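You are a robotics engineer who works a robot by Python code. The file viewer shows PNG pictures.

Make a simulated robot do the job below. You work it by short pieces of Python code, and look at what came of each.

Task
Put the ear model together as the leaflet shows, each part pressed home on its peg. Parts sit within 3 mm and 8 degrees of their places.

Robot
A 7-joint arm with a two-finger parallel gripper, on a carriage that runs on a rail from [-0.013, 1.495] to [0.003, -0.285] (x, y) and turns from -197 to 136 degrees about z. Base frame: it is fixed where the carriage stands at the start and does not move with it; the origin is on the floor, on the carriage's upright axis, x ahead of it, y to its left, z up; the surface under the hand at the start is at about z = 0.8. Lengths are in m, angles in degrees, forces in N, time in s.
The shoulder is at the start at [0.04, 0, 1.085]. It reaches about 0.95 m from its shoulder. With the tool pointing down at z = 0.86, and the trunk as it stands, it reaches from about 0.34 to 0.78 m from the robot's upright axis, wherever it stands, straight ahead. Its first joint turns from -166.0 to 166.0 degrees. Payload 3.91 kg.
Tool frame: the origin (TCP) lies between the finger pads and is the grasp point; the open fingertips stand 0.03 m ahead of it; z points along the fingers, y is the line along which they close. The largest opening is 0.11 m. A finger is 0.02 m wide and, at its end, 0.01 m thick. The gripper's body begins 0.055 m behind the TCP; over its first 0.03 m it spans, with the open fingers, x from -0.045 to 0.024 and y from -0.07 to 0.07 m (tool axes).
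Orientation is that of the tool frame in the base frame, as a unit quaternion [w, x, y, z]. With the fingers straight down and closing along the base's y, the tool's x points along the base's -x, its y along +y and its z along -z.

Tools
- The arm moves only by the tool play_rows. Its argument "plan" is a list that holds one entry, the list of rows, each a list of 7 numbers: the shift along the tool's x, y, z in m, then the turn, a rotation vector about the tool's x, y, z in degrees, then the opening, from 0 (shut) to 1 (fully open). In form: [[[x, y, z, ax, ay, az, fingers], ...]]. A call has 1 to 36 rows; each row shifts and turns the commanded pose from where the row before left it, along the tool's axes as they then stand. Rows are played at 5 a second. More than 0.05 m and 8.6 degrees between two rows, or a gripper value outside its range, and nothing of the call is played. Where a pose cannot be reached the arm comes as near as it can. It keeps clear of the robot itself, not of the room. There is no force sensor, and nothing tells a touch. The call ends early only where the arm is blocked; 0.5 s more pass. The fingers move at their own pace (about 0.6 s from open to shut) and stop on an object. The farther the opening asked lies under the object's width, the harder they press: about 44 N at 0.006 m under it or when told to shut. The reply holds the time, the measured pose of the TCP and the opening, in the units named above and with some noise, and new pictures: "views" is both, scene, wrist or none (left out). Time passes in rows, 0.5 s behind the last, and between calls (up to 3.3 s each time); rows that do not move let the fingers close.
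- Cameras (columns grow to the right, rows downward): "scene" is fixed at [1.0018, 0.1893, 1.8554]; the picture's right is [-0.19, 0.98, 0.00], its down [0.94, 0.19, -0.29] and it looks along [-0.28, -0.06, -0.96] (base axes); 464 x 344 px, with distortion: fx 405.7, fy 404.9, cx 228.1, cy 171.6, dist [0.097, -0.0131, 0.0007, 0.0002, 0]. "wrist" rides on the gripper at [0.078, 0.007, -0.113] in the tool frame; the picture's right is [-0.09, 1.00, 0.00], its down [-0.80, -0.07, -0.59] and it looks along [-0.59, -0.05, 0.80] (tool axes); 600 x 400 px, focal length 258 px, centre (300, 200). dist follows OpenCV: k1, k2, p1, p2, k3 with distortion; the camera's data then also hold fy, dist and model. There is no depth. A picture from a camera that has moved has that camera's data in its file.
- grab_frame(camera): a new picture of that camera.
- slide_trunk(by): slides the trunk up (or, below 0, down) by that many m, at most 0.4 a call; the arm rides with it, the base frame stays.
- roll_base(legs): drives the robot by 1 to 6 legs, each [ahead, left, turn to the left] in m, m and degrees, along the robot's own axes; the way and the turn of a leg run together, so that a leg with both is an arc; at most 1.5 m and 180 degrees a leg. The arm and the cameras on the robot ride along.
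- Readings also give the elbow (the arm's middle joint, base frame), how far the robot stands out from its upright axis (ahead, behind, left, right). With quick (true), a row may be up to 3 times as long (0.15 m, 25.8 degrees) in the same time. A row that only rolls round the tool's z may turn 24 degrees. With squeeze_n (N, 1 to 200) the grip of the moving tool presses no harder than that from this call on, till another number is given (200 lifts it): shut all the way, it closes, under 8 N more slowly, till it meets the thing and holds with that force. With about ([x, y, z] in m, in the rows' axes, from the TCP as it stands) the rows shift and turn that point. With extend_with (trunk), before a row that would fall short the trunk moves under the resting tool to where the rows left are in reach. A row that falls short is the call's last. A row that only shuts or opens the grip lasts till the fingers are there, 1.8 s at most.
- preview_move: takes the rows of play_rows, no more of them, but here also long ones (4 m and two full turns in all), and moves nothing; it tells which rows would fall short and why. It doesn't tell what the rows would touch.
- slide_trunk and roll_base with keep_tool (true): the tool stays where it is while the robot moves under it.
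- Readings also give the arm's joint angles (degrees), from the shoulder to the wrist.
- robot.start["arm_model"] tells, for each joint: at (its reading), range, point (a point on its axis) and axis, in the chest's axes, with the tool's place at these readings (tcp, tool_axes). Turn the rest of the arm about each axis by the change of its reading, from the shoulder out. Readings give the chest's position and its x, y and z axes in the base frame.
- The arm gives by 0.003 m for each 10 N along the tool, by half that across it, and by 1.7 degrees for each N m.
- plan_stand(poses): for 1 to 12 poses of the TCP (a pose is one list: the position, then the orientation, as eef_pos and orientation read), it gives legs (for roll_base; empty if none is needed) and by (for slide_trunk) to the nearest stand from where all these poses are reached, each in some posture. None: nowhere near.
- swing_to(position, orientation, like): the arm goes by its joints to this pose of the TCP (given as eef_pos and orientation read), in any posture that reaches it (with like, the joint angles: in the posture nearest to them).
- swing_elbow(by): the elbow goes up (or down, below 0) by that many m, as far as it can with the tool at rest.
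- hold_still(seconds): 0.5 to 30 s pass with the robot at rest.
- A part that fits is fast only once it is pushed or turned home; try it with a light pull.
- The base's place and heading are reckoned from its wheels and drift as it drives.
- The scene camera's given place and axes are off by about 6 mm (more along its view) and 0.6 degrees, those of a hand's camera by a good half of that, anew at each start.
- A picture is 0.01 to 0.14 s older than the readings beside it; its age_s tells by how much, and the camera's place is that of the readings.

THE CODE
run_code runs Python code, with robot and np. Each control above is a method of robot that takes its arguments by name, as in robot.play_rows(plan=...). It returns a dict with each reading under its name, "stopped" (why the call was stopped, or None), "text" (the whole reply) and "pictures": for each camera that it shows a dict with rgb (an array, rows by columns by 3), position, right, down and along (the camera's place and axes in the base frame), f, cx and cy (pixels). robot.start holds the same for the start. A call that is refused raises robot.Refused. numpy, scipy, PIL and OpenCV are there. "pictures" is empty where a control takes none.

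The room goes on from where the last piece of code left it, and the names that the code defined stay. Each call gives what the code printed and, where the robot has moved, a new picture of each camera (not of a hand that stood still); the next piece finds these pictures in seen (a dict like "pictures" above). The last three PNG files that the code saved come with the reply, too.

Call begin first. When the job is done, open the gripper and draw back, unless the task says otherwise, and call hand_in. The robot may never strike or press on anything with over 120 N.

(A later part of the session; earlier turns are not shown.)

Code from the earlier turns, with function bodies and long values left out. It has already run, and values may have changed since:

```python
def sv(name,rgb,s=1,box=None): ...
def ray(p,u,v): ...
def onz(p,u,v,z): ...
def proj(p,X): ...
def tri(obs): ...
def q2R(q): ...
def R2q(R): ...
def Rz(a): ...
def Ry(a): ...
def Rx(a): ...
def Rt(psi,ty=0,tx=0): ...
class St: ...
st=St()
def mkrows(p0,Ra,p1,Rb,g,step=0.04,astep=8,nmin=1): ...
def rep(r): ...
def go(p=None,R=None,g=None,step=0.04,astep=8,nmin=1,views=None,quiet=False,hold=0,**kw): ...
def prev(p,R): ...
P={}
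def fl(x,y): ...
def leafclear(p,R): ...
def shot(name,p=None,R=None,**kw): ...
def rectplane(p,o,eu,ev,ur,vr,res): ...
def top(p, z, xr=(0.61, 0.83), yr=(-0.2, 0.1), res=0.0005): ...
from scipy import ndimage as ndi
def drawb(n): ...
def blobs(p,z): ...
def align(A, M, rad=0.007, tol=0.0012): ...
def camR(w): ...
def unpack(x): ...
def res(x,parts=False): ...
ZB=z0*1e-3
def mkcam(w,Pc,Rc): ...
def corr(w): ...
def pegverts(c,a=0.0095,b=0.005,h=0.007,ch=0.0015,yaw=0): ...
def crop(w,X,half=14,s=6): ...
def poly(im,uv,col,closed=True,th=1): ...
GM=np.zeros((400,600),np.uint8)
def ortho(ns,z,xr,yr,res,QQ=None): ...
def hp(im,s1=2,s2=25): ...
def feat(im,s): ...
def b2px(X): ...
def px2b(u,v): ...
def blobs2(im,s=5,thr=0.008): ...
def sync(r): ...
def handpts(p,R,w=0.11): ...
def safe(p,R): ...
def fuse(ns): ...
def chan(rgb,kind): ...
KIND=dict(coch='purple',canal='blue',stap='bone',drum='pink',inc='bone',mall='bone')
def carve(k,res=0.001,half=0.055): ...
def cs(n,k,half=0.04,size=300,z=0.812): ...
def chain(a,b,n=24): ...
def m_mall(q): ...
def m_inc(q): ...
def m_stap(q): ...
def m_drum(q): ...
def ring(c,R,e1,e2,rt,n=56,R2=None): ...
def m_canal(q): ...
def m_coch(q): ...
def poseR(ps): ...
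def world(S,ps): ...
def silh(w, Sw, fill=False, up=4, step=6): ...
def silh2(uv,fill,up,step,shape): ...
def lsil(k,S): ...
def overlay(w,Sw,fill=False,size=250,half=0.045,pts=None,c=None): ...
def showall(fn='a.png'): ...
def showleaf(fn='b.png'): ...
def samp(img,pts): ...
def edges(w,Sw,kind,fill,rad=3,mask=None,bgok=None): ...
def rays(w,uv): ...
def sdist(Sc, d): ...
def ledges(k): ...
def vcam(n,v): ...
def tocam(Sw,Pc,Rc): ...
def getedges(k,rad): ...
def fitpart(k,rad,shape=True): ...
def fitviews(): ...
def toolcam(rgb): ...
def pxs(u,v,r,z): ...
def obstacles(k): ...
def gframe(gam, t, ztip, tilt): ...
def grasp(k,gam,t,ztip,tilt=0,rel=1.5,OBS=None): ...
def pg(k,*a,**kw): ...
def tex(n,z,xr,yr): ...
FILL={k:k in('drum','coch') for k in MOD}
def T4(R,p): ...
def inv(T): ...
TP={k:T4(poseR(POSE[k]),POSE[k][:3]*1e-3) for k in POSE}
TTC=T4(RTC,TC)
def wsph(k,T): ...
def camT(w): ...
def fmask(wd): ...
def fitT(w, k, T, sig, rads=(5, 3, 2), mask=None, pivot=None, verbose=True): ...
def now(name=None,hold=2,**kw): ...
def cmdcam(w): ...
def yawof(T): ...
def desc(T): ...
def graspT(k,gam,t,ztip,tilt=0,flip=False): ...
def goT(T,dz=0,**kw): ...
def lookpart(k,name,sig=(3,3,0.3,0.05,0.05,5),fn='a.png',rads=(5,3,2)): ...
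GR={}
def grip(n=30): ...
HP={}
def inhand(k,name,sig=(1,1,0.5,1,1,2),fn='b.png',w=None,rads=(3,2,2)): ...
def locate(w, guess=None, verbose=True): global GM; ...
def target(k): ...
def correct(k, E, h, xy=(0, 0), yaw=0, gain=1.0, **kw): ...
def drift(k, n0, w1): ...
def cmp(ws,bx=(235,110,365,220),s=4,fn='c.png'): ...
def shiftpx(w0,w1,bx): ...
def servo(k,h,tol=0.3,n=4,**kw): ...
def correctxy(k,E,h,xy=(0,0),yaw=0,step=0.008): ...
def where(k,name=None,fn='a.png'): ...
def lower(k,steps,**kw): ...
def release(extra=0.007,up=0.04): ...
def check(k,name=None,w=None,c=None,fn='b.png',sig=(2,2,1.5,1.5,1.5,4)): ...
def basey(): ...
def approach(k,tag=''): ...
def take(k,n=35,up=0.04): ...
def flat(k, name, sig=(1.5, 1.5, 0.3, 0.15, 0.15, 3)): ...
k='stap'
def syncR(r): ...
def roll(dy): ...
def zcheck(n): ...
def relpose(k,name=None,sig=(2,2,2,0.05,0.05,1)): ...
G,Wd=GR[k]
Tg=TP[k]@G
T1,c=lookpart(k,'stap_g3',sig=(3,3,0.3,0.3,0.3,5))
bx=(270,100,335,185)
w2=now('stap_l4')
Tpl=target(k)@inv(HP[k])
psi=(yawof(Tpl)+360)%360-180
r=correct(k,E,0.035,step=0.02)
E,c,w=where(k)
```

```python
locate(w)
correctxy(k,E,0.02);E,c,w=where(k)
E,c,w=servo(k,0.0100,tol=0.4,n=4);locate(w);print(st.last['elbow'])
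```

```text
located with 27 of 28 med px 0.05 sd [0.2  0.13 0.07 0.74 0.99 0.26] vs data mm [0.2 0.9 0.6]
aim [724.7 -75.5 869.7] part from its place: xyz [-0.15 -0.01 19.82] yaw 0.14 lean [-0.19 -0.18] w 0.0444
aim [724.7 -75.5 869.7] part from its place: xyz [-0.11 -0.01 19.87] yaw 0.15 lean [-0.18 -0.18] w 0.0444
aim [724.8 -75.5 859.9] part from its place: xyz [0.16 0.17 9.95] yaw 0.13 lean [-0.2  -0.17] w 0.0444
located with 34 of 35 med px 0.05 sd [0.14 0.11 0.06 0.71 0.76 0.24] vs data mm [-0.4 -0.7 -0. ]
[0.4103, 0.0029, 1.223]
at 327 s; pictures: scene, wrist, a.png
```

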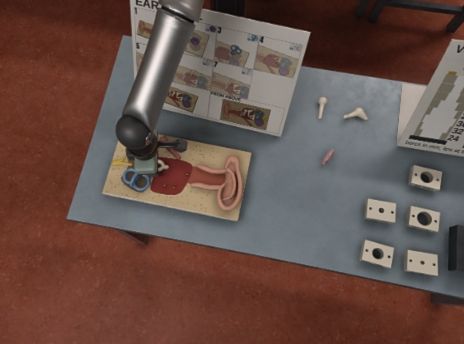

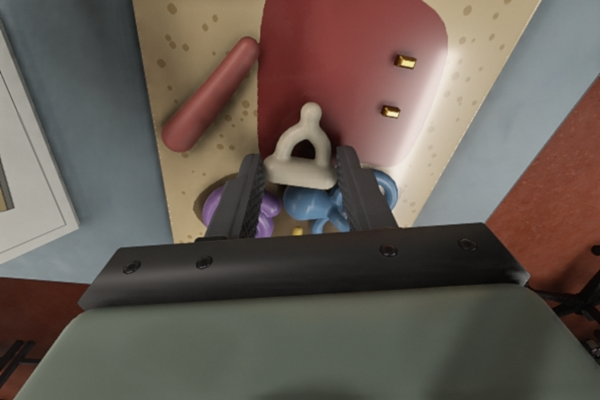

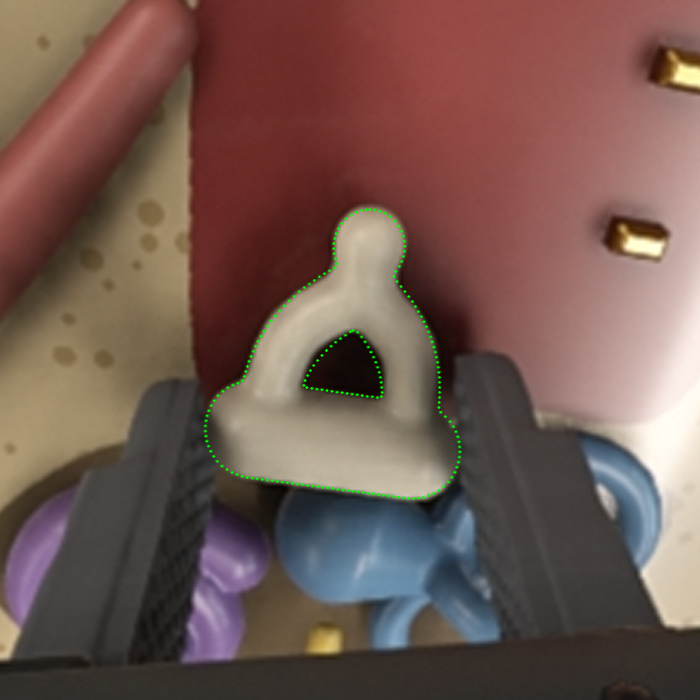

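```python
wa=w;bx=(280,105,325,180)
for s in [3,2,2,1.5]:
    E,c,w=lower(k,[s]);print('   ',shiftpx(wa,w,bx))
```

```text
aim [724.8 -75.5 856.9] part from its place: xyz [0.14 0.18 6.66] yaw 0.13 lean [-0.14 -0.13] w 0.0444
    (0.986, array([ 0.06, -0.02], dtype=float32))
aim [724.8 -75.5 854.9] part from its place: xyz [0.06 0.16 5.04] yaw 0.13 lean [-0.19 -0.14] w 0.0444
    (0.98, array([ 0.04, -0.  ], dtype=float32))
aim [724.8 -75.5 852.9] part from its place: xyz [0.06 0.14 2.87] yaw 0.12 lean [-0.17 -0.12] w 0.0444
    (0.969, array([0.09, 0.01], dtype=float32))
aim [724.8 -75.5 851.4] part from its place: xyz [0.04 0.13 1.82] yaw 0.13 lean [-0.2  -0.16] w 0.0444
    (0.961, array([0.09, 0.02], dtype=float32))
at 332 s; pictures: scene, wrist, a.png
```

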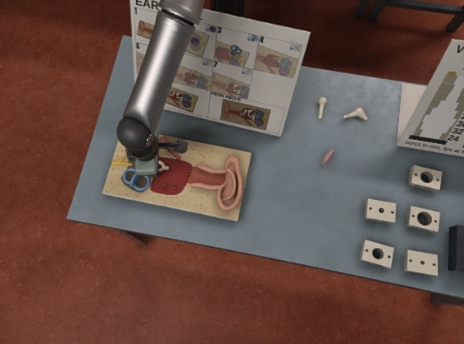

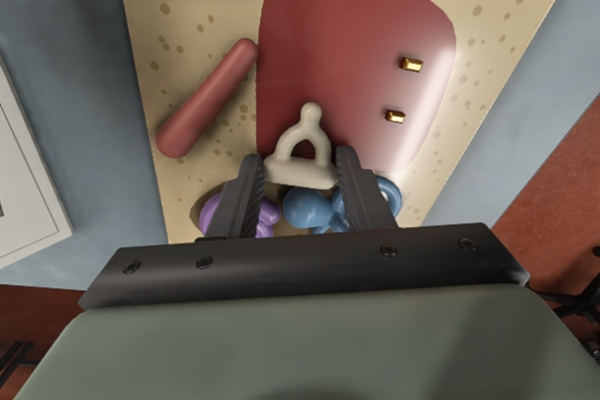

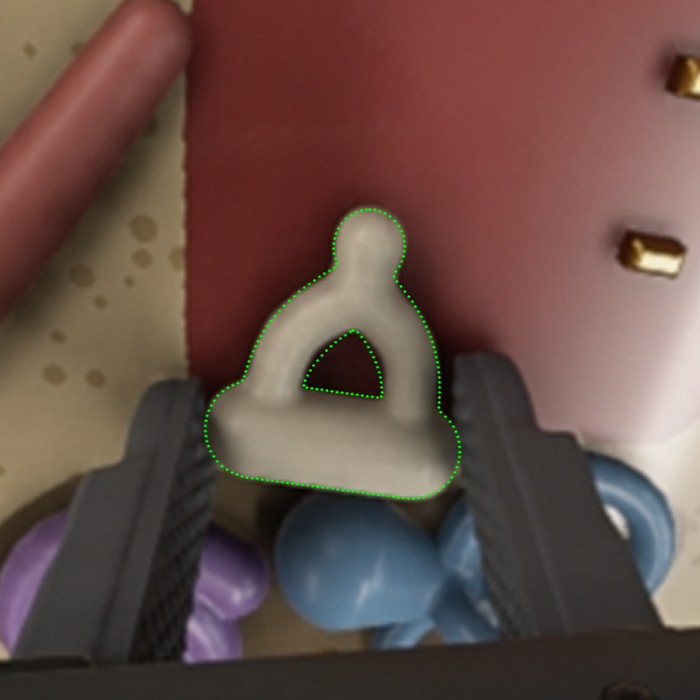

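```python
for s in [0.7,0.7,1,1.5,2]:
    E,c,w=lower(k,[s]);print('   ',shiftpx(wa,w,bx))
zn=849.75+E[2,3]*1e3;print('neutral aim',zn)
go(np.r_[st.p[:2],zn*1e-3],step=0.002,quiet=True);E,c,w=where(k)
E,c,w=lower(k,[-0.6,-0.45]);print('   ',shiftpx(wa,w,bx))
```

```text
aim [724.8 -75.5 850.7] part from its place: xyz [0.05 0.14 0.79] yaw 0.13 lean [-0.2  -0.14] w 0.0444
    (0.948, array([0.11, 0.06], dtype=float32))
aim [724.8 -75.5 850. ] part from its place: xyz [-0.19 -0.12  0.61] yaw 0.14 lean [-0.23 -0.15] w 0.0444
    (0.946, array([0.11, 0.14], dtype=float32))
aim [724.8 -75.5 849. ] part from its place: xyz [-0.2  -0.14  0.58] yaw 0.16 lean [-0.24 -0.19] w 0.0444
    (0.946, array([0.09, 0.11], dtype=float32))
aim [724.8 -75.5 847.5] part from its place: xyz [-0.19 -0.13  0.6 ] yaw 0.16 lean [-0.22 -0.21] w 0.0444
    (0.948, array([0.12, 0.11], dtype=float32))
aim [724.8 -75.5 845.5] part from its place: xyz [-0.19 -0.1   0.04] yaw 0.14 lean [ 0.12 -0.16] w 0.0444
    (0.942, array([0.19, 0.46], dtype=float32))
neutral aim 849.7901815328117
aim [724.8 -75.5 849.8] part from its place: xyz [0.07 0.02 0.02] yaw 0.06 lean [ 0.04 -0.  ] w 0.0439
aim [724.8 -75.5 850.4] part from its place: xyz [0.03 0.14 0.01] yaw 0.12 lean [ 0.11 -0.05] w 0.0439
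aim [724.8 -75.5 850.8] part from its place: xyz [0.04 0.13 0.99] yaw 0.12 lean [ 0.12 -0.05] w 0.0439
    (0.957, array([0.21, 0.4 ], dtype=float32))
at 342 s; pictures: scene, wrist, a.png
```

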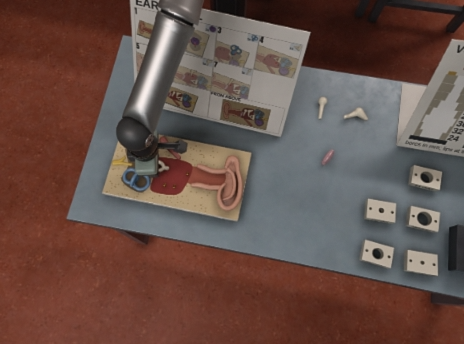

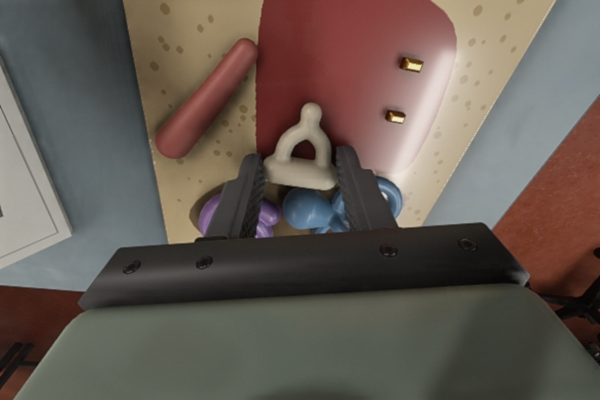

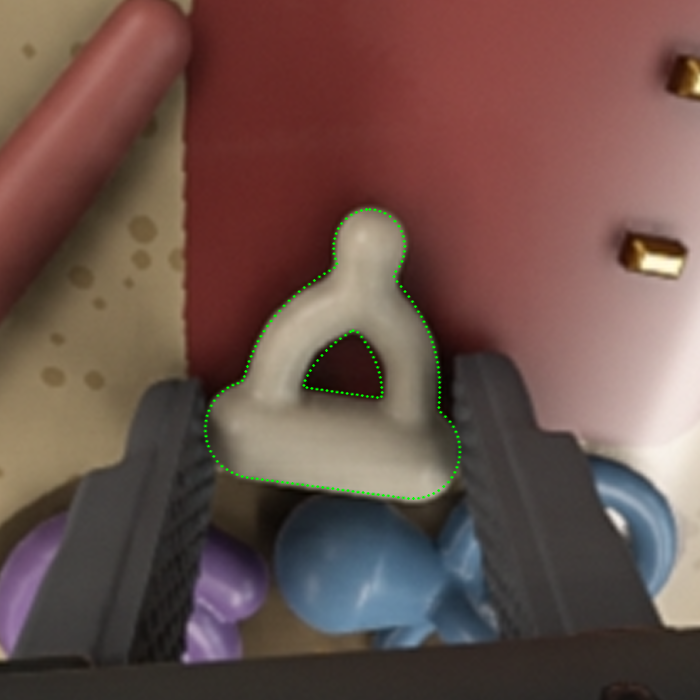

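```python
E,c,w=lower(k,[1.1])
release(0.005,0)
go(st.p+[0,0,0.0009],quiet=True)
w=now('stap_r0',quiet=True);c=locate(w)
grip(20)
w=now('stap_r1',quiet=True);c=locate(w)
Hold=HP[k].copy()
# the part is at home (z 0.6 on my scale, or 0.2 lower) on its peg
T,e=fitT(c,k,target(k)@T4(np.eye(3),[-0.0002,-0.0001,0.0005]),(0.4,0.4,0.1,0.2,0.2,1),(2,2),mask=fmask(w['wd']));print(desc(inv(target(k))@T))
HP[k]=TTC@inv(camT(c))@T;print(desc(inv(HP[k])),'before',desc(inv(Hold)))
E,c,w=lower(k,[-4,-7]);H=inhand(k,None,w=w,sig=(1,1,0.2,0.3,0.3,2))
```

```text
aim [724.8 -75.5 849.7] part from its place: xyz [0.03 0.15 0.01] yaw 0.12 lean [ 0.09 -0.05] w 0.0439
t 343.9 pos [ 0.7248 -0.0752  0.8498] err mm [-0.   0.3  0.1] rot err [ 0.05 -0.12  0.26] w 0.0514 J [-9.8, 72.5, -27.2, 55.6, 31.2, 58.1, 58.9] stop None
located with 39 of 41 med px 0.05 sd [0.12 0.1  0.05 0.62 0.64 0.22] vs data mm [-0.3  0.3  0. ]
t 346.6 pos [ 0.7242 -0.0741  0.8501] err mm [-0.6  1.4 -0.5] rot err [0.03 0.04 0.17] w 0.0437 J [-9.9, 72.5, -27.2, 55.7, 31.1, 58.1, 58.9] stop None
located with 38 of 38 med px 0.04 sd [0.12 0.1  0.05 0.63 0.64 0.24] vs data mm [-0.4  0.3 -0.1]
stap n 30 med 0.16 shift [ 0.86 -1.37  0.07  0.04  0.03  0.04] sd [0.2  0.1  0.1  0.2  0.2  0.59]
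xyz [ 0.66 -1.47  0.57] yaw 0.04 lean [0.04 0.03]
xyz [-1.4   4.61 29.31] yaw 104.28 lean [-0.21 -0.14] before xyz [-0.74  2.88 29.8 ] yaw 104.19 lean [-0.16 -0.13]
aim [724.8 -75.5 854.6] part from its place: xyz [ 0.62 -1.48  4.49] yaw 0.05 lean [0.04 0.04] w 0.0437
aim [724.8 -75.5 861.6] part from its place: xyz [ 0.9  -2.16 11.43] yaw 0.04 lean [0.05 0.04] w 0.0437
stap n 60 med 0.15 shift [ 0.19  0.43  0.04 -0.01 -0.1   1.67] sd [0.15 0.14 0.19 0.29 0.28 0.45]
in hand xyz [-1.43  4.21 29.27] yaw 102.61 lean [-0.23 -0.22] | world xyz [726.43 -79.62 832.37] yaw 1.51 lean [ 0.13 -0.13]
at 351 s; pictures: scene, wrist, a.png, b.png
```

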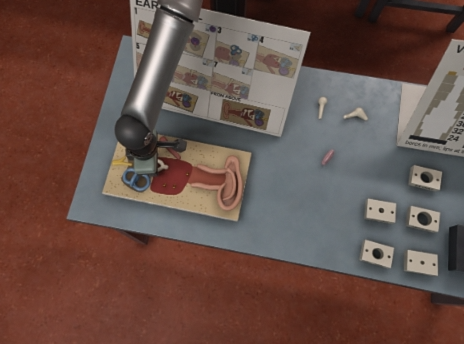

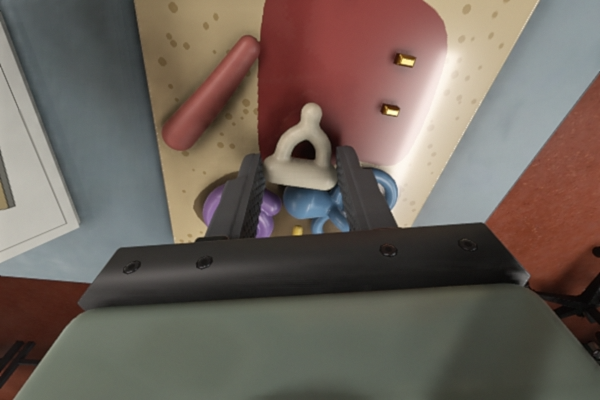

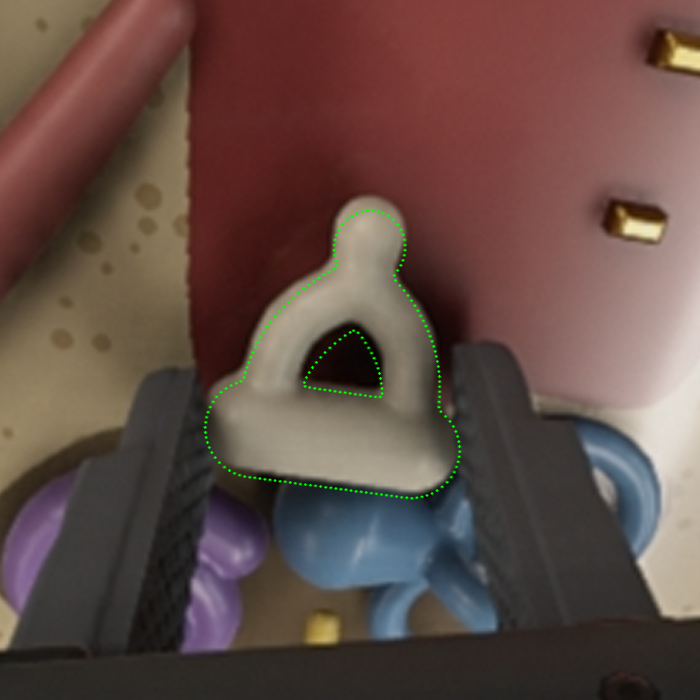

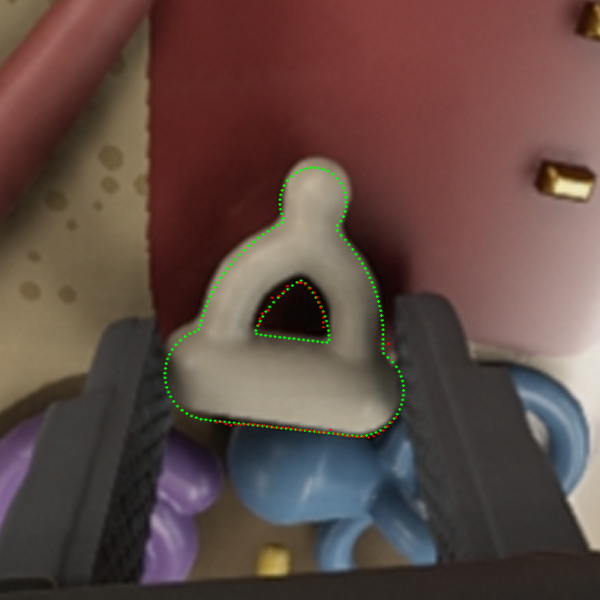

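```python
_chan=chan
def chan(rgb,kind):
    if kind=='bone2':
        f=rgb.astype(np.float32);return np.minimum(f[...,0],f[...,1])/250,0.3
    if kind=='pink2':
        f=rgb.astype(np.float32);return np.minimum(f[...,0]*0.7,f[...,2])/200,0.3
    return _chan(rgb,kind)
import inspect
_edges=edges
def edges(w,Sw,kind,fill,rad=3,mask=None):
    o=silh(w,Sw,fill)
    if o is None: return np.zeros((0,2))
    p_,n_=o;ts=np.arange(-rad-3,rad+3.01,0.25);Hh,Ww=w['rgb'].shape[:2]
    pts=p_[:,None]+ts[None,:,None]*n_[:,None];mask=GM if mask is None else mask
    ok=np.ones(len(p_),bool)
    for e in (p_+n_*2.5,p_-n_*2.5):
        ok&=(e[:,0]>1)&(e[:,0]<Ww-2)&(e[:,1]>1)&(e[:,1]<Hh-2)
        ok&=mask[np.clip(e[:,1],0,Hh-1).astype(int),np.clip(e[:,0],0,Ww-1).astype(int)]==0
    if ok.sum()==0: return np.zeros((0,2))
    p_,n_,pts=p_[ok],n_[ok],pts[ok];col=samp(w['rgb'],pts);c,_=chan(col,kind)
    g=np.linalg.norm(np.gradient(ndi.gaussian_filter1d(col,1.0,axis=1),axis=1),axis=2);dc=-np.gradient(ndi.gaussian_filter1d(c,2.5,axis=1),axis=1)*4
    out=[];lim=dict(bone=0.045,purple=0.06,pink=0.06,blue=0.05,bone2=0.05,pink2=0.04)[kind]
    for i in range(len(p_)):
        sc_=dc[i]*np.exp(-(ts/(rad*1.5))**2)*(abs(ts)<=rad);j=sc_.argmax()
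        if dc[i,j]<lim or abs(ts[j])>=rad: continue
        a,b=j-4,j+5;jj=a+g[i,a:b].argmax()
        if jj in (a,b-1): jj=j;off=0
        else: off=0.5*(g[i,jj-1]-g[i,jj+1])/(g[i,jj-1]-2*g[i,jj]+g[i,jj+1]-1e-9)
        out.append(p_[i]+n_[i]*(ts[jj]+off*0.25))
    return np.array(out).reshape(-1,2)
KIND[k]='bone2'
w1=P['stap_r1'];c1=locate(w1)
T,e=fitT(c1,k,target(k)@T4(np.eye(3),[-0.0002,-0.0001,0.0005]),(0.4,0.4,0.1,0.2,0.2,1),(3,2),mask=fmask(w1['wd']));print(desc(inv(target(k))@T))
HP[k]=TTC@inv(camT(c1))@T;print(desc(inv(HP[k])),'before',desc(inv(Hold)))
H=inhand(k,None,w=w,sig=(1,1,0.2,0.3,0.3,2))
E,c,w=where(k)
```

```text
located with 38 of 38 med px 0.04 sd [0.12 0.1  0.05 0.63 0.64 0.24] vs data mm [-0.4  0.3 -0.1]
stap n 177 med 0.22 shift [ 0.12  0.16  0.09 -0.21 -0.08 -0.41] sd [0.07 0.07 0.09 0.19 0.19 0.17]
xyz [-0.08  0.06  0.59] yaw -0.41 lean [-0.21 -0.08]
xyz [-0.63  2.94 29.3 ] yaw 104.73 lean [-0.46 -0.25] before xyz [-0.74  2.88 29.8 ] yaw 104.19 lean [-0.16 -0.13]
stap n 173 med 0.21 shift [ 0.06  0.16  0.29 -0.38 -0.17  0.08] sd [0.08 0.1  0.15 0.28 0.26 0.18]
in hand xyz [-0.6   2.59 29.03] yaw 104.66 lean [-0.84 -0.43] | world xyz [725.57 -78.35 832.64] yaw -0.54 lean [-0.49 -0.32]
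aim [724.8 -75.5 861.6] part from its place: xyz [ 0.17 -0.63 11.42] yaw -0.40 lean [-0.2  -0.09] w 0.0437
at 351 s; pictures: scene, wrist, b.png, a.png
```

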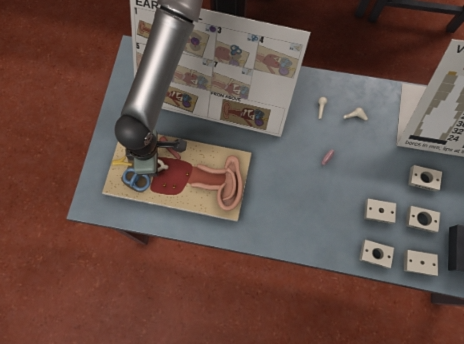

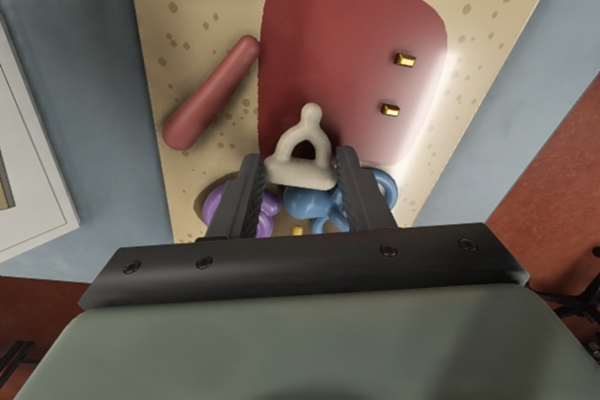

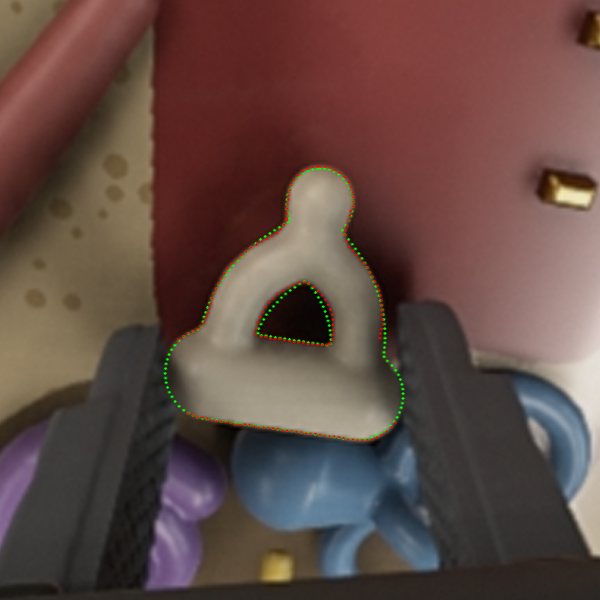

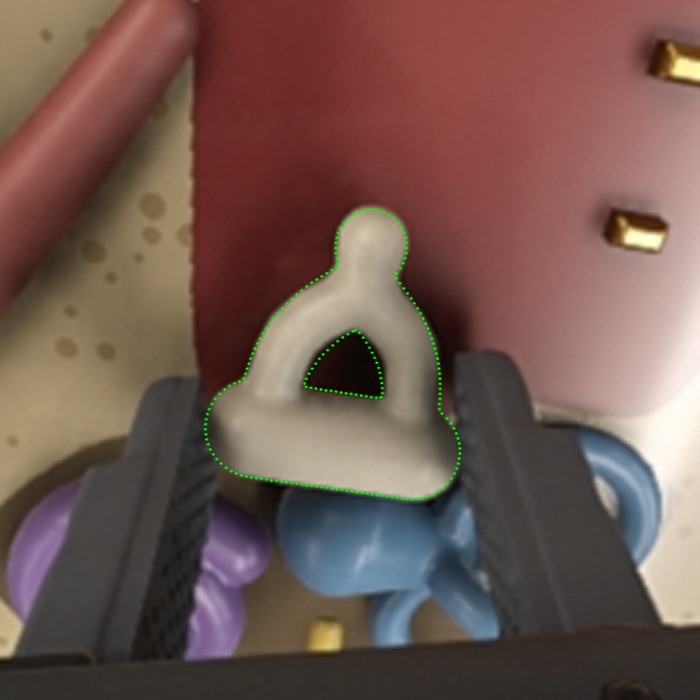

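```python
E,c,w=servo(k,0.0095,tol=0.35,n=4)
wa=w
for s in [3,2,2,1,0.7,0.7,0.7,1]:
    E,c,w=lower(k,[s]);print('   ',shiftpx(wa,w,bx))
```

```text
aim [724.8 -75.5 861.6] part from its place: xyz [ 0.16 -0.63 11.44] yaw -0.42 lean [-0.19 -0.08] w 0.0437
aim [724.6 -74.9 859.7] part from its place: xyz [ 0.11 -0.58  9.81] yaw -0.43 lean [-0.21 -0.06] w 0.0437
aim [724.5 -74.3 859.4] part from its place: xyz [-0.07  0.4   9.73] yaw 0.09 lean [-0.22 -0.12] w 0.0437
aim [724.6 -74.7 859.2] part from its place: xyz [-0.06  0.4   9.72] yaw 0.09 lean [-0.21 -0.12] w 0.0437
aim [724.6 -74.7 856.2] part from its place: xyz [-0.13  0.46  6.81] yaw 0.09 lean [-0.22 -0.06] w 0.0437
    (0.99, array([ 0.03, -0.04], dtype=float32))
aim [724.6 -74.7 854.2] part from its place: xyz [-0.18  0.04  4.69] yaw 0.10 lean [-0.26 -0.12] w 0.0437
    (0.982, array([ 0.06, -0.06], dtype=float32))
aim [724.6 -74.7 852.2] part from its place: xyz [0.   0.05 2.01] yaw 0.07 lean [-0.26  0.07] w 0.0437
    (0.967, array([ 0.05, -0.01], dtype=float32))
aim [724.6 -74.7 851.2] part from its place: xyz [-0.07  0.03  1.  ] yaw 0.09 lean [-0.23 -0.09] w 0.0437
    (0.952, array([0.07, 0.03], dtype=float32))
aim [724.6 -74.7 850.5] part from its place: xyz [-0.07  0.04  0.97] yaw 0.09 lean [-0.22 -0.06] w 0.0437
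    (0.948, array([0.04, 0.01], dtype=float32))
aim [724.6 -74.7 849.8] part from its place: xyz [-0.02  0.04  0.58] yaw 0.07 lean [-0.23  0.01] w 0.0437
    (0.946, array([0.04, 0.  ], dtype=float32))
aim [724.6 -74.7 849.1] part from its place: xyz [-0.32 -0.2   0.69] yaw 0.08 lean [-0.26 -0.04] w 0.0437
    (0.948, array([0.08, 0.05], dtype=float32))
aim [724.6 -74.7 848.1] part from its place: xyz [-0.31 -0.21  0.69] yaw 0.09 lean [-0.26  0.06] w 0.0437
    (0.947, array([0.03, 0.05], dtype=float32))
at 365 s; pictures: scene, wrist, a.png
```

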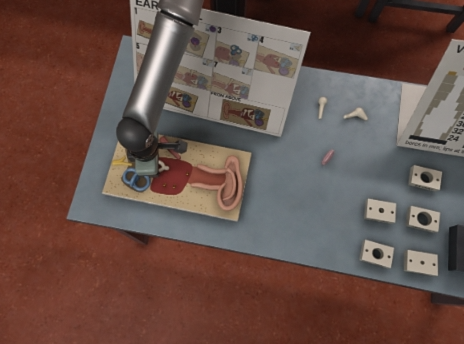

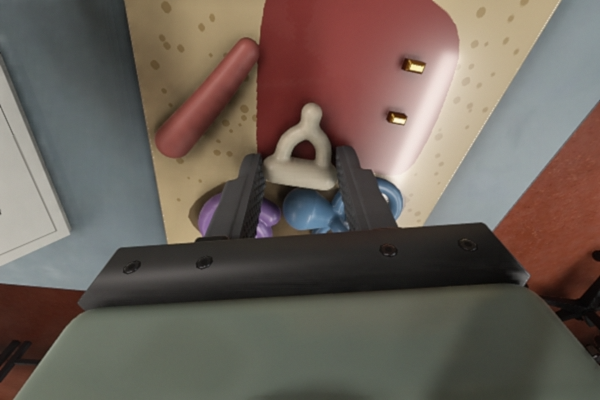

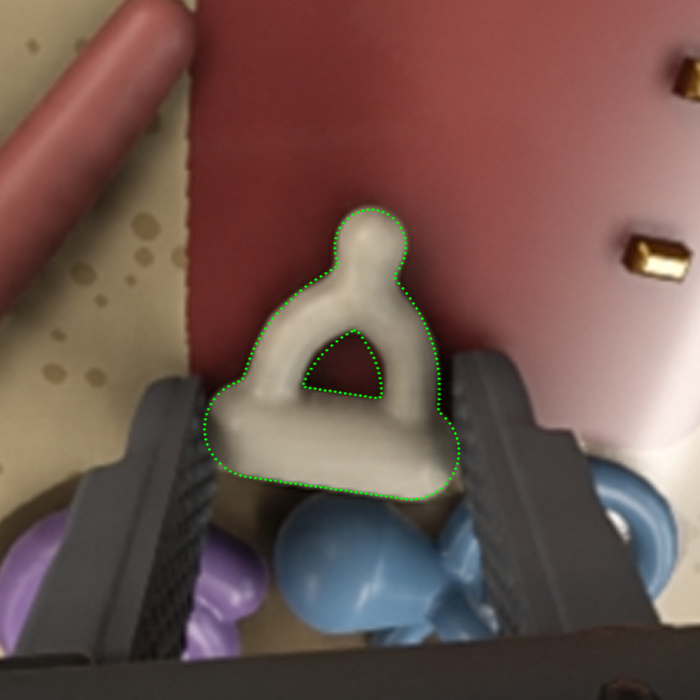

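```python
def partpose(k,w,sig=(1.5,1.5,0.05,0.05,0.05,2),z=0.0007):
    c=locate(w,verbose=False);T,e=fitT(c,k,target(k)@T4(np.eye(3),[0,0,z]),sig,(3,2),mask=fmask(w['wd']),verbose=False);return inv(target(k))@T,c,e
def slidetest(k,zn,up=3.0,sq=1.5,bx=None):
    go(np.r_[st.p[:2],zn*1e-3],step=0.002,quiet=True)
    r=robot.play_rows(plan=[[[0,0,0,0,0,0,0.0]]*4],squeeze_n=sq);st.last=r
    E0,c0,w0=where(k);Ea,_,_=partpose(k,w0)
    go(st.p+[0,0,up*1e-3],step=0.001,quiet=True)
    E1,c1,w1=where(k);Eb,_,e=partpose(k,w1)
    print('part, taken to lie on the board, before:',desc(Ea),'\n                                 after: ',desc(Eb))
    Ef=inv(target(k))@camT(c1)@inv(camT(c0))@target(k)@Ea;X=(target(k)@Ef)[:3,3];print('had it come along, it would seem shifted by',((onz(c1,*proj(c1,X+[0,0,0.005])[0],ZB+0.0057)-(target(k)@Ea)[:3,3])[:2]*1e3).round(2))
    sv('b.png',overlay(c1,wsph(k,target(k)@Ea),FILL[k],600,0.045))
slidetest(k,849.6)
```

```text
aim [724.6 -74.7 849.6] part from its place: xyz [-0.26 -0.2   0.57] yaw 0.15 lean [-0.53 -0.07] w 0.0445
aim [724.6 -74.7 852.6] part from its place: xyz [-0.42  0.19  2.15] yaw 0.14 lean [-0.41 -0.18] w 0.0445
part, taken to lie on the board, before: xyz [-0.33 -0.13  0.72] yaw -0.11 lean [-0.01 -0.01] 
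                                 after:  xyz [-0.31 -0.73  0.76] yaw -0.60 lean [-0.02 -0.01]
had it come along, it would seem shifted by [ 0.01 -0.54]
at 369 s; pictures: scene, wrist, a.png, b.png
```

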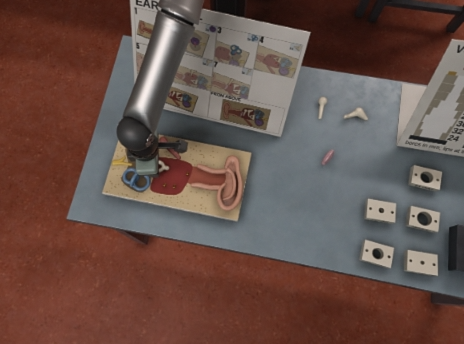

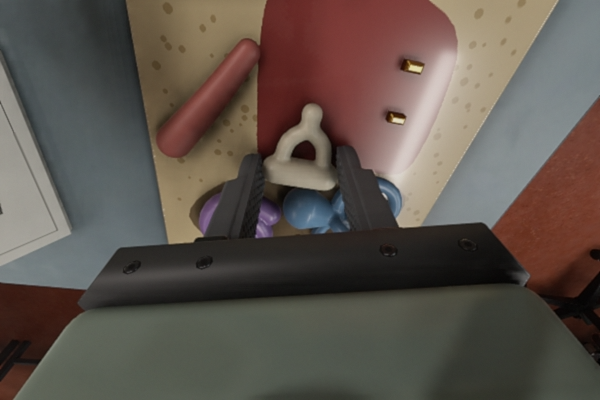

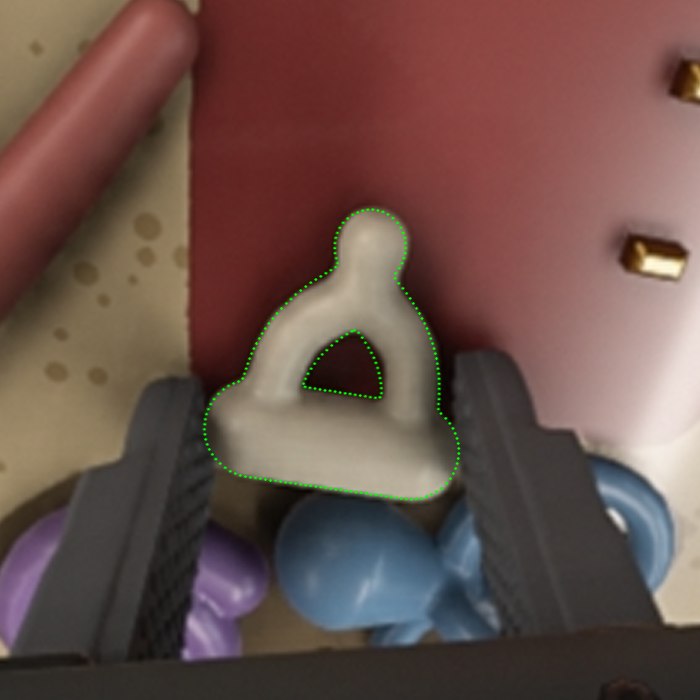

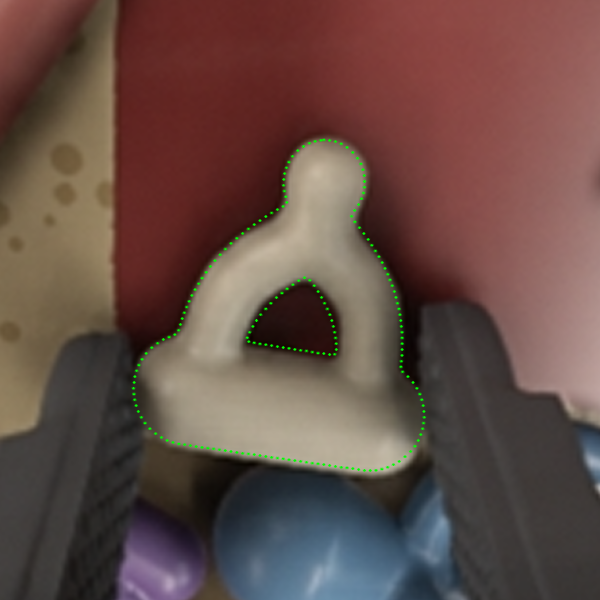

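```python
grip(18)
E,c,w=lower(k,[-4,-5]);H=inhand(k,None,w=w,sig=(1,1,0.1,0.3,0.3,2))
E,c,w=servo(k,0.0095,tol=0.45,n=3)
wa=w
for s in [3,2,2,1,0.7,0.7,0.7,0.7,0.7]:
    E,c,w=lower(k,[s]);print('   ',shiftpx(wa,w,bx))
```

```text
t 369.7 pos [ 0.7236 -0.0737  0.8514] err mm [-1.   1.  -1.2] rot err [-0.29 -0.   -0.1 ] w 0.0439 J [-9.9, 72.2, -27.0, 56.0, 30.7, 57.9, 58.5] stop None
aim [724.6 -74.7 856.6] part from its place: xyz [0.24 0.59 6.4 ] yaw 0.13 lean [-0.41 -0.16] w 0.0439
aim [724.6 -74.7 861.6] part from its place: xyz [ 0.46  0.64 11.84] yaw 0.13 lean [-0.4  -0.16] w 0.0439
stap n 173 med 0.21 shift [ 0.13 -0.13  0.11 -0.41 -0.17 -0.55] sd [0.08 0.07 0.09 0.28 0.26 0.18]
in hand xyz [-0.71  2.85 29.21] yaw 105.28 lean [-0.87 -0.42] | world xyz [725.4  -77.96 832.43] yaw -0.32 lean [-0.77 -0.26]
aim [724.6 -74.7 861.6] part from its place: xyz [ 0.45  0.64 11.84] yaw 0.13 lean [-0.41 -0.16] w 0.0439
aim [724.1 -75.3 859.3] part from its place: xyz [-0.47 -0.6   9.09] yaw 0.12 lean [-0.43 -0.15] w 0.0439
aim [724.6 -74.8 859.7] part from its place: xyz [0.14 0.1  9.21] yaw 0.13 lean [-0.42 -0.18] w 0.0439
aim [724.6 -74.8 856.7] part from its place: xyz [0.08 0.1  6.51] yaw 0.13 lean [-0.41 -0.17] w 0.0439
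    (0.991, array([ 0.02, -0.02], dtype=float32))
aim [724.6 -74.8 854.7] part from its place: xyz [-0.1   0.08  4.91] yaw 0.13 lean [-0.41 -0.15] w 0.0439
    (0.985, array([ 0.03, -0.04], dtype=float32))
aim [724.6 -74.8 852.7] part from its place: xyz [-0.09  0.13  2.84] yaw 0.14 lean [-0.44 -0.17] w 0.0439
    (0.975, array([ 0.03, -0.01], dtype=float32))
aim [724.6 -74.8 851.7] part from its place: xyz [-0.1   0.14  1.78] yaw 0.14 lean [-0.42 -0.16] w 0.0439
    (0.962, array([0.04, 0.02], dtype=float32))
aim [724.6 -74.8 851. ] part from its place: xyz [-0.13  0.14  0.73] yaw 0.13 lean [-0.41 -0.18] w 0.0439
    (0.95, array([0.05, 0.04], dtype=float32))
aim [724.6 -74.8 850.3] part from its place: xyz [-0.1   0.15  0.5 ] yaw 0.14 lean [-0.45 -0.22] w 0.0439
    (0.947, array([0.05, 0.04], dtype=float32))
aim [724.6 -74.8 849.6] part from its place: xyz [-0.12  0.15  0.48] yaw 0.14 lean [-0.45 -0.24] w 0.0439
    (0.949, array([0.05, 0.06], dtype=float32))
aim [724.6 -74.8 848.9] part from its place: xyz [-0.11  0.15  0.49] yaw 0.14 lean [-0.47 -0.23] w 0.0439
    (0.95, array([0.07, 0.05], dtype=float32))
aim [724.6 -74.8 848.2] part from its place: xyz [-0.11  0.15  0.48] yaw 0.13 lean [-0.47 -0.24] w 0.0439
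    (0.949, array([0.08, 0.05], dtype=float32))
at 387 s; pictures: scene, wrist, b.png, a.png
```

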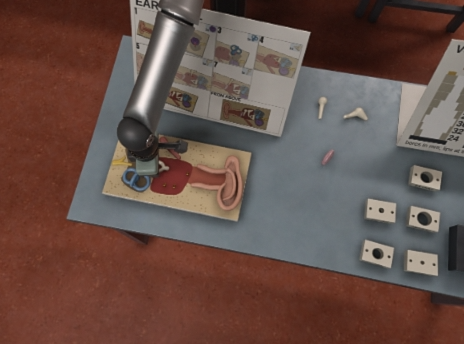

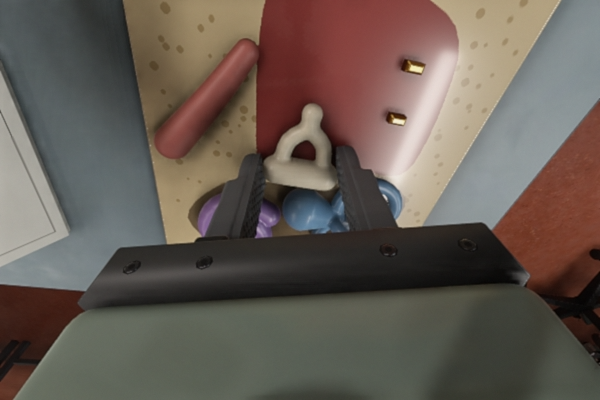

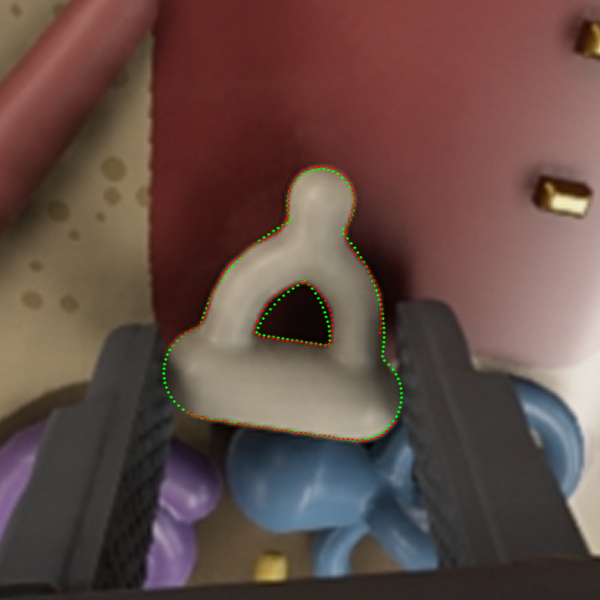

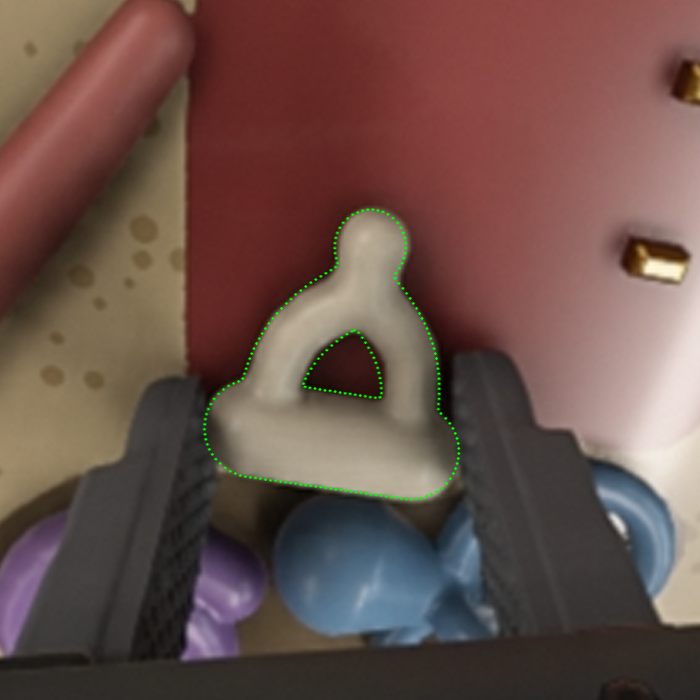

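```python
go(np.r_[st.p[:2],0.8503],quiet=True)
release(0.006,0)
go(st.p+[0,0,0.004],step=0.002,quiet=True);go(np.r_[st.p[:2],0.8518],step=0.002,quiet=True)
E,c,w=where(k);Ea,_,_=partpose(k,w);print('loose part',desc(Ea))
grip(20)
E,c,w=where(k);Ea,_,_=partpose(k,w);print('held part',desc(Ea))
wa=w
for s in [0.8,0.8,0.8]:
    E,c,w=lower(k,[s]);print('   ',shiftpx(wa,w,bx),desc(partpose(k,w)[0]))
```

```text
t 389.4 pos [ 0.7249 -0.0737  0.8502] err mm [ 0.3  1.1 -0.1] rot err [-0.27 -0.16 -0.1 ] w 0.0497 J [-9.8, 72.5, -26.8, 55.6, 30.6, 57.9, 58.7] stop None
aim [724.6 -74.8 851.8] part from its place: xyz [0.48 0.21 2.25] yaw 0.13 lean [-0.44 -0.19] w 0.0497
loose part xyz [-0.15  0.16  0.72] yaw -0.66 lean [-0.01 -0.01]
t 393.4 pos [ 0.7242 -0.0734  0.853 ] err mm [-0.4  1.4  1.2] rot err [-0.36 -0.09 -0.1 ] w 0.0437 J [-9.8, 72.2, -26.8, 55.9, 30.5, 57.9, 58.6] stop None
aim [724.6 -74.8 851.8] part from its place: xyz [-0.39  0.06  2.4 ] yaw 0.17 lean [-0.47 -0.17] w 0.0437
held part xyz [-0.34 -0.15  0.72] yaw -1.15 lean [-0.01 -0.  ]
aim [724.6 -74.8 851. ] part from its place: xyz [-0.37  0.05  2.39] yaw 0.21 lean [-0.49 -0.27] w 0.0437
    (0.999, array([-0.01,  0.  ], dtype=float32)) xyz [-0.31 -0.14  0.72] yaw -1.12 lean [-0.01 -0.  ]
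aim [724.6 -74.8 850.2] part from its place: xyz [-0.36  0.12  2.35] yaw 0.32 lean [-0.51 -0.13] w 0.0437
    (0.997, array([0.04, 0.16], dtype=float32)) xyz [-0.29 -0.14  0.72] yaw -1.12 lean [-0.01 -0.  ]
aim [724.6 -74.8 849.4] part from its place: xyz [-0.38  0.12  2.31] yaw 0.36 lean [-0.52 -0.12] w 0.0437
    (0.996, array([0.08, 0.21], dtype=float32)) xyz [-0.31 -0.14  0.72] yaw -1.14 lean [-0.01 -0.01]
at 397 s; pictures: scene, wrist, a.png
```

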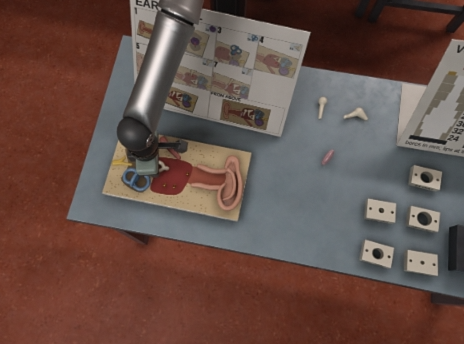

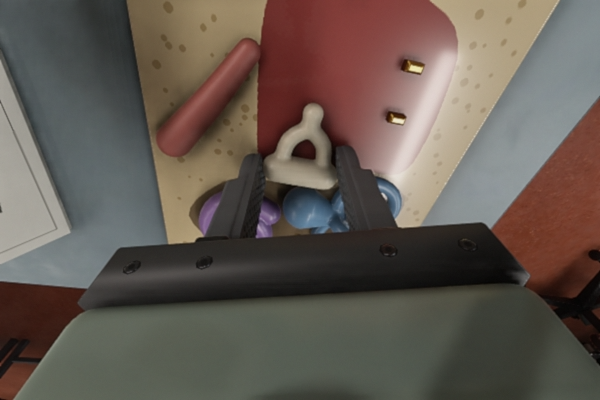

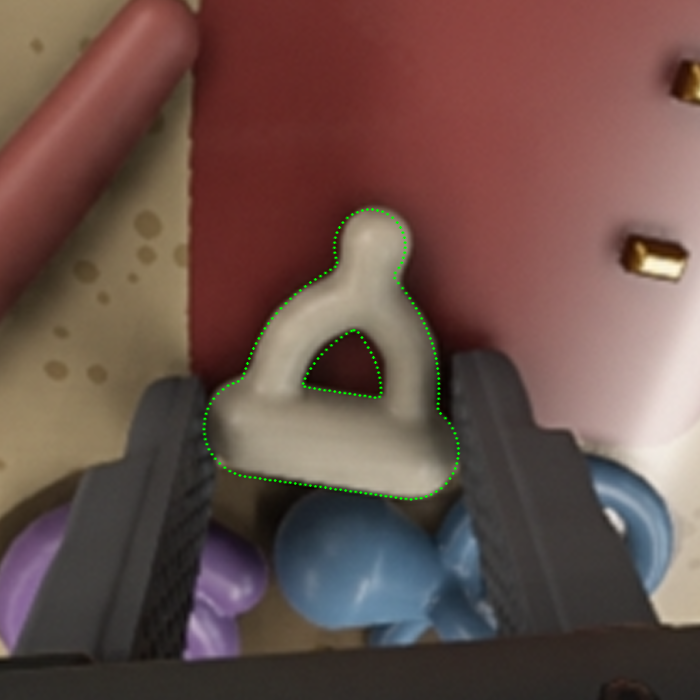

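```python
go(np.r_[st.p[:2],0.8515],quiet=True)
release(0.006,0)
E,c,w=where(k);Ea,_,_=partpose(k,w);print('released part',desc(Ea))
cmp([wa,w],(245,90,355,200),6)
```

```text
t 398.5 pos [ 0.7261 -0.0737  0.8503] err mm [ 1.5  1.1 -1.2] rot err [-0.29 -0.    0.15] w 0.0496 J [-9.8, 72.4, -26.8, 55.6, 30.4, 58.0, 58.6] stop None
aim [724.6 -74.8 851.5] part from its place: xyz [0.55 0.32 1.41] yaw 0.35 lean [-0.52 -0.19] w 0.0496
released part xyz [-0.38 -0.16  0.72] yaw -1.17 lean [-0.01 -0.01]
at 399 s; pictures: scene, wrist, a.png, c.png
```

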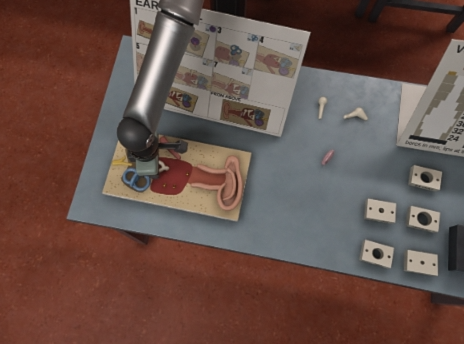

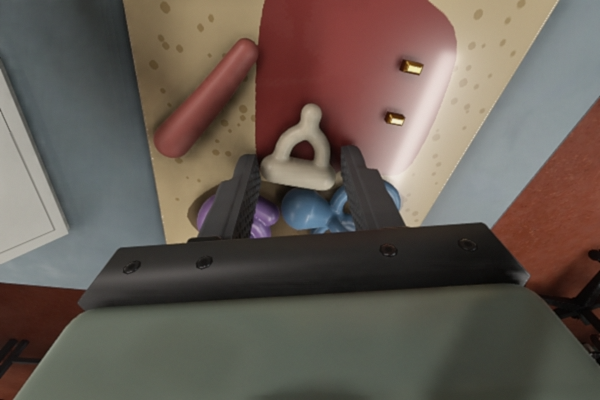

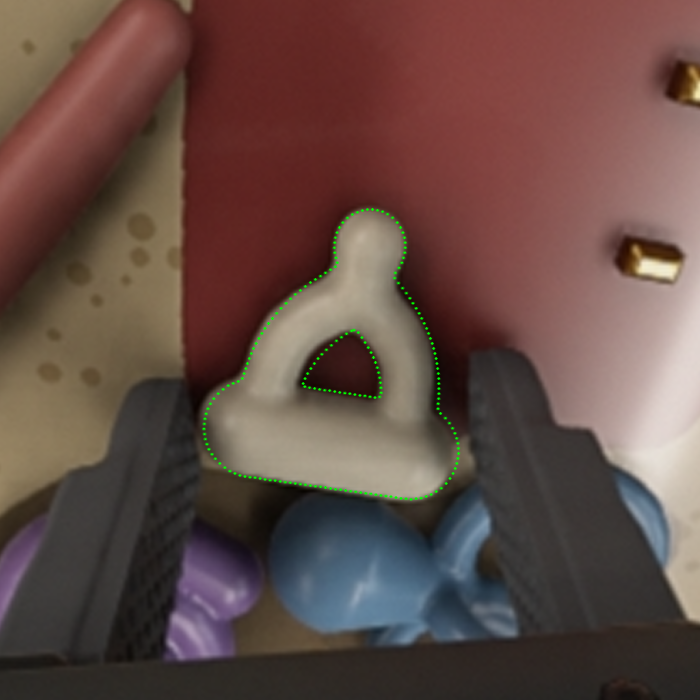

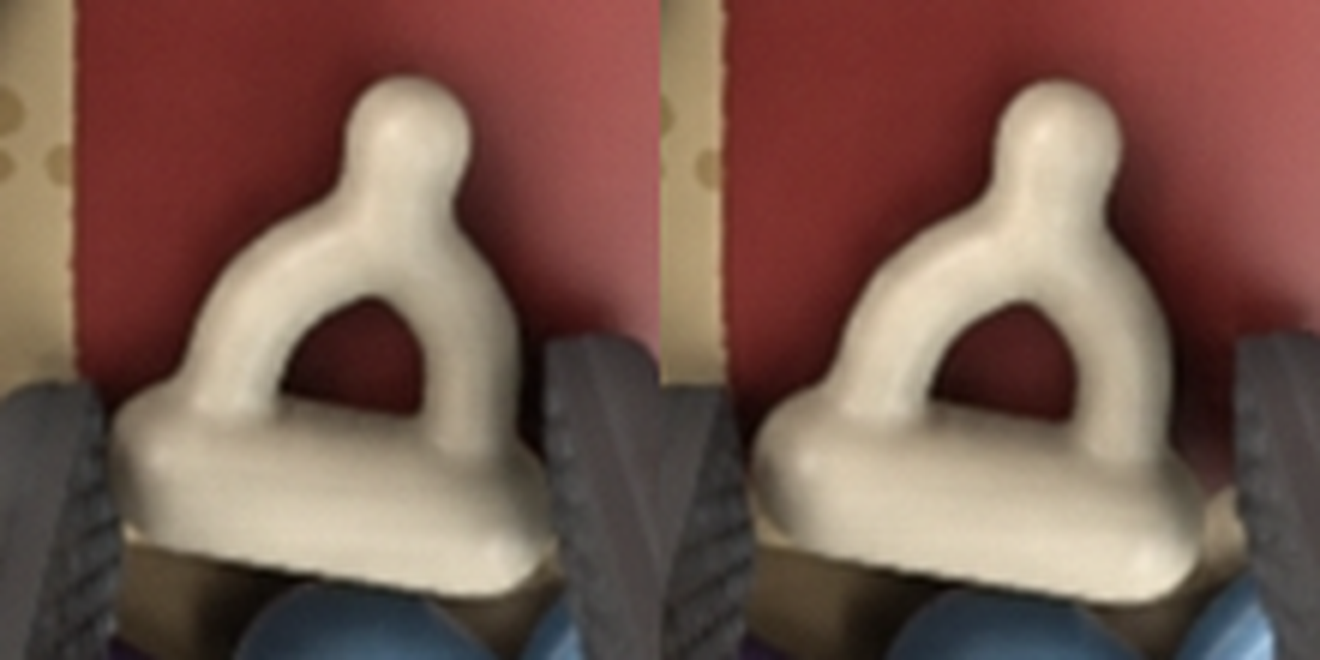

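```python
g_open=st.g
r=robot.play_rows(plan=[[[0,0,0,0,0,0,0.0]]*8],squeeze_n=1);st.g=0.0;rep(r)
E,c,w=where(k);print('touched part',desc(partpose(k,w)[0]))
r=robot.play_rows(plan=[[[0,0,0,0,0,0,float(g_open)]]*4],squeeze_n=20);st.g=g_open;rep(r)
E,c,w=where(k);print('released part',desc(partpose(k,w)[0]))
```

```text
t 401.4 pos [ 0.7245 -0.0735  0.8499] err mm [-0.1  1.3 -1.6] rot err [-0.29 -0.    0.15] w 0.0445 J [-9.8, 72.4, -26.8, 55.6, 30.3, 58.2, 58.6] stop None
aim [724.6 -74.8 851.5] part from its place: xyz [-0.31  0.09  1.32] yaw 0.36 lean [-0.52  0.01] w 0.0445
touched part xyz [-0.29 -0.14  0.72] yaw -1.11 lean [-0.01 -0.01]
t 403.3 pos [ 0.7245 -0.0735  0.85  ] err mm [-0.1  1.3 -1.5] rot err [-0.29 -0.    0.15] w 0.0496 J [-9.8, 72.4, -26.8, 55.6, 30.3, 58.1, 58.6] stop None
aim [724.6 -74.8 851.5] part from its place: xyz [-0.31  0.1   1.34] yaw 0.36 lean [-0.54  0.02] w 0.0496
released part xyz [-0.34 -0.14  0.73] yaw -1.14 lean [-0.01 -0.  ]
at 404 s; pictures: scene, wrist, a.png
```

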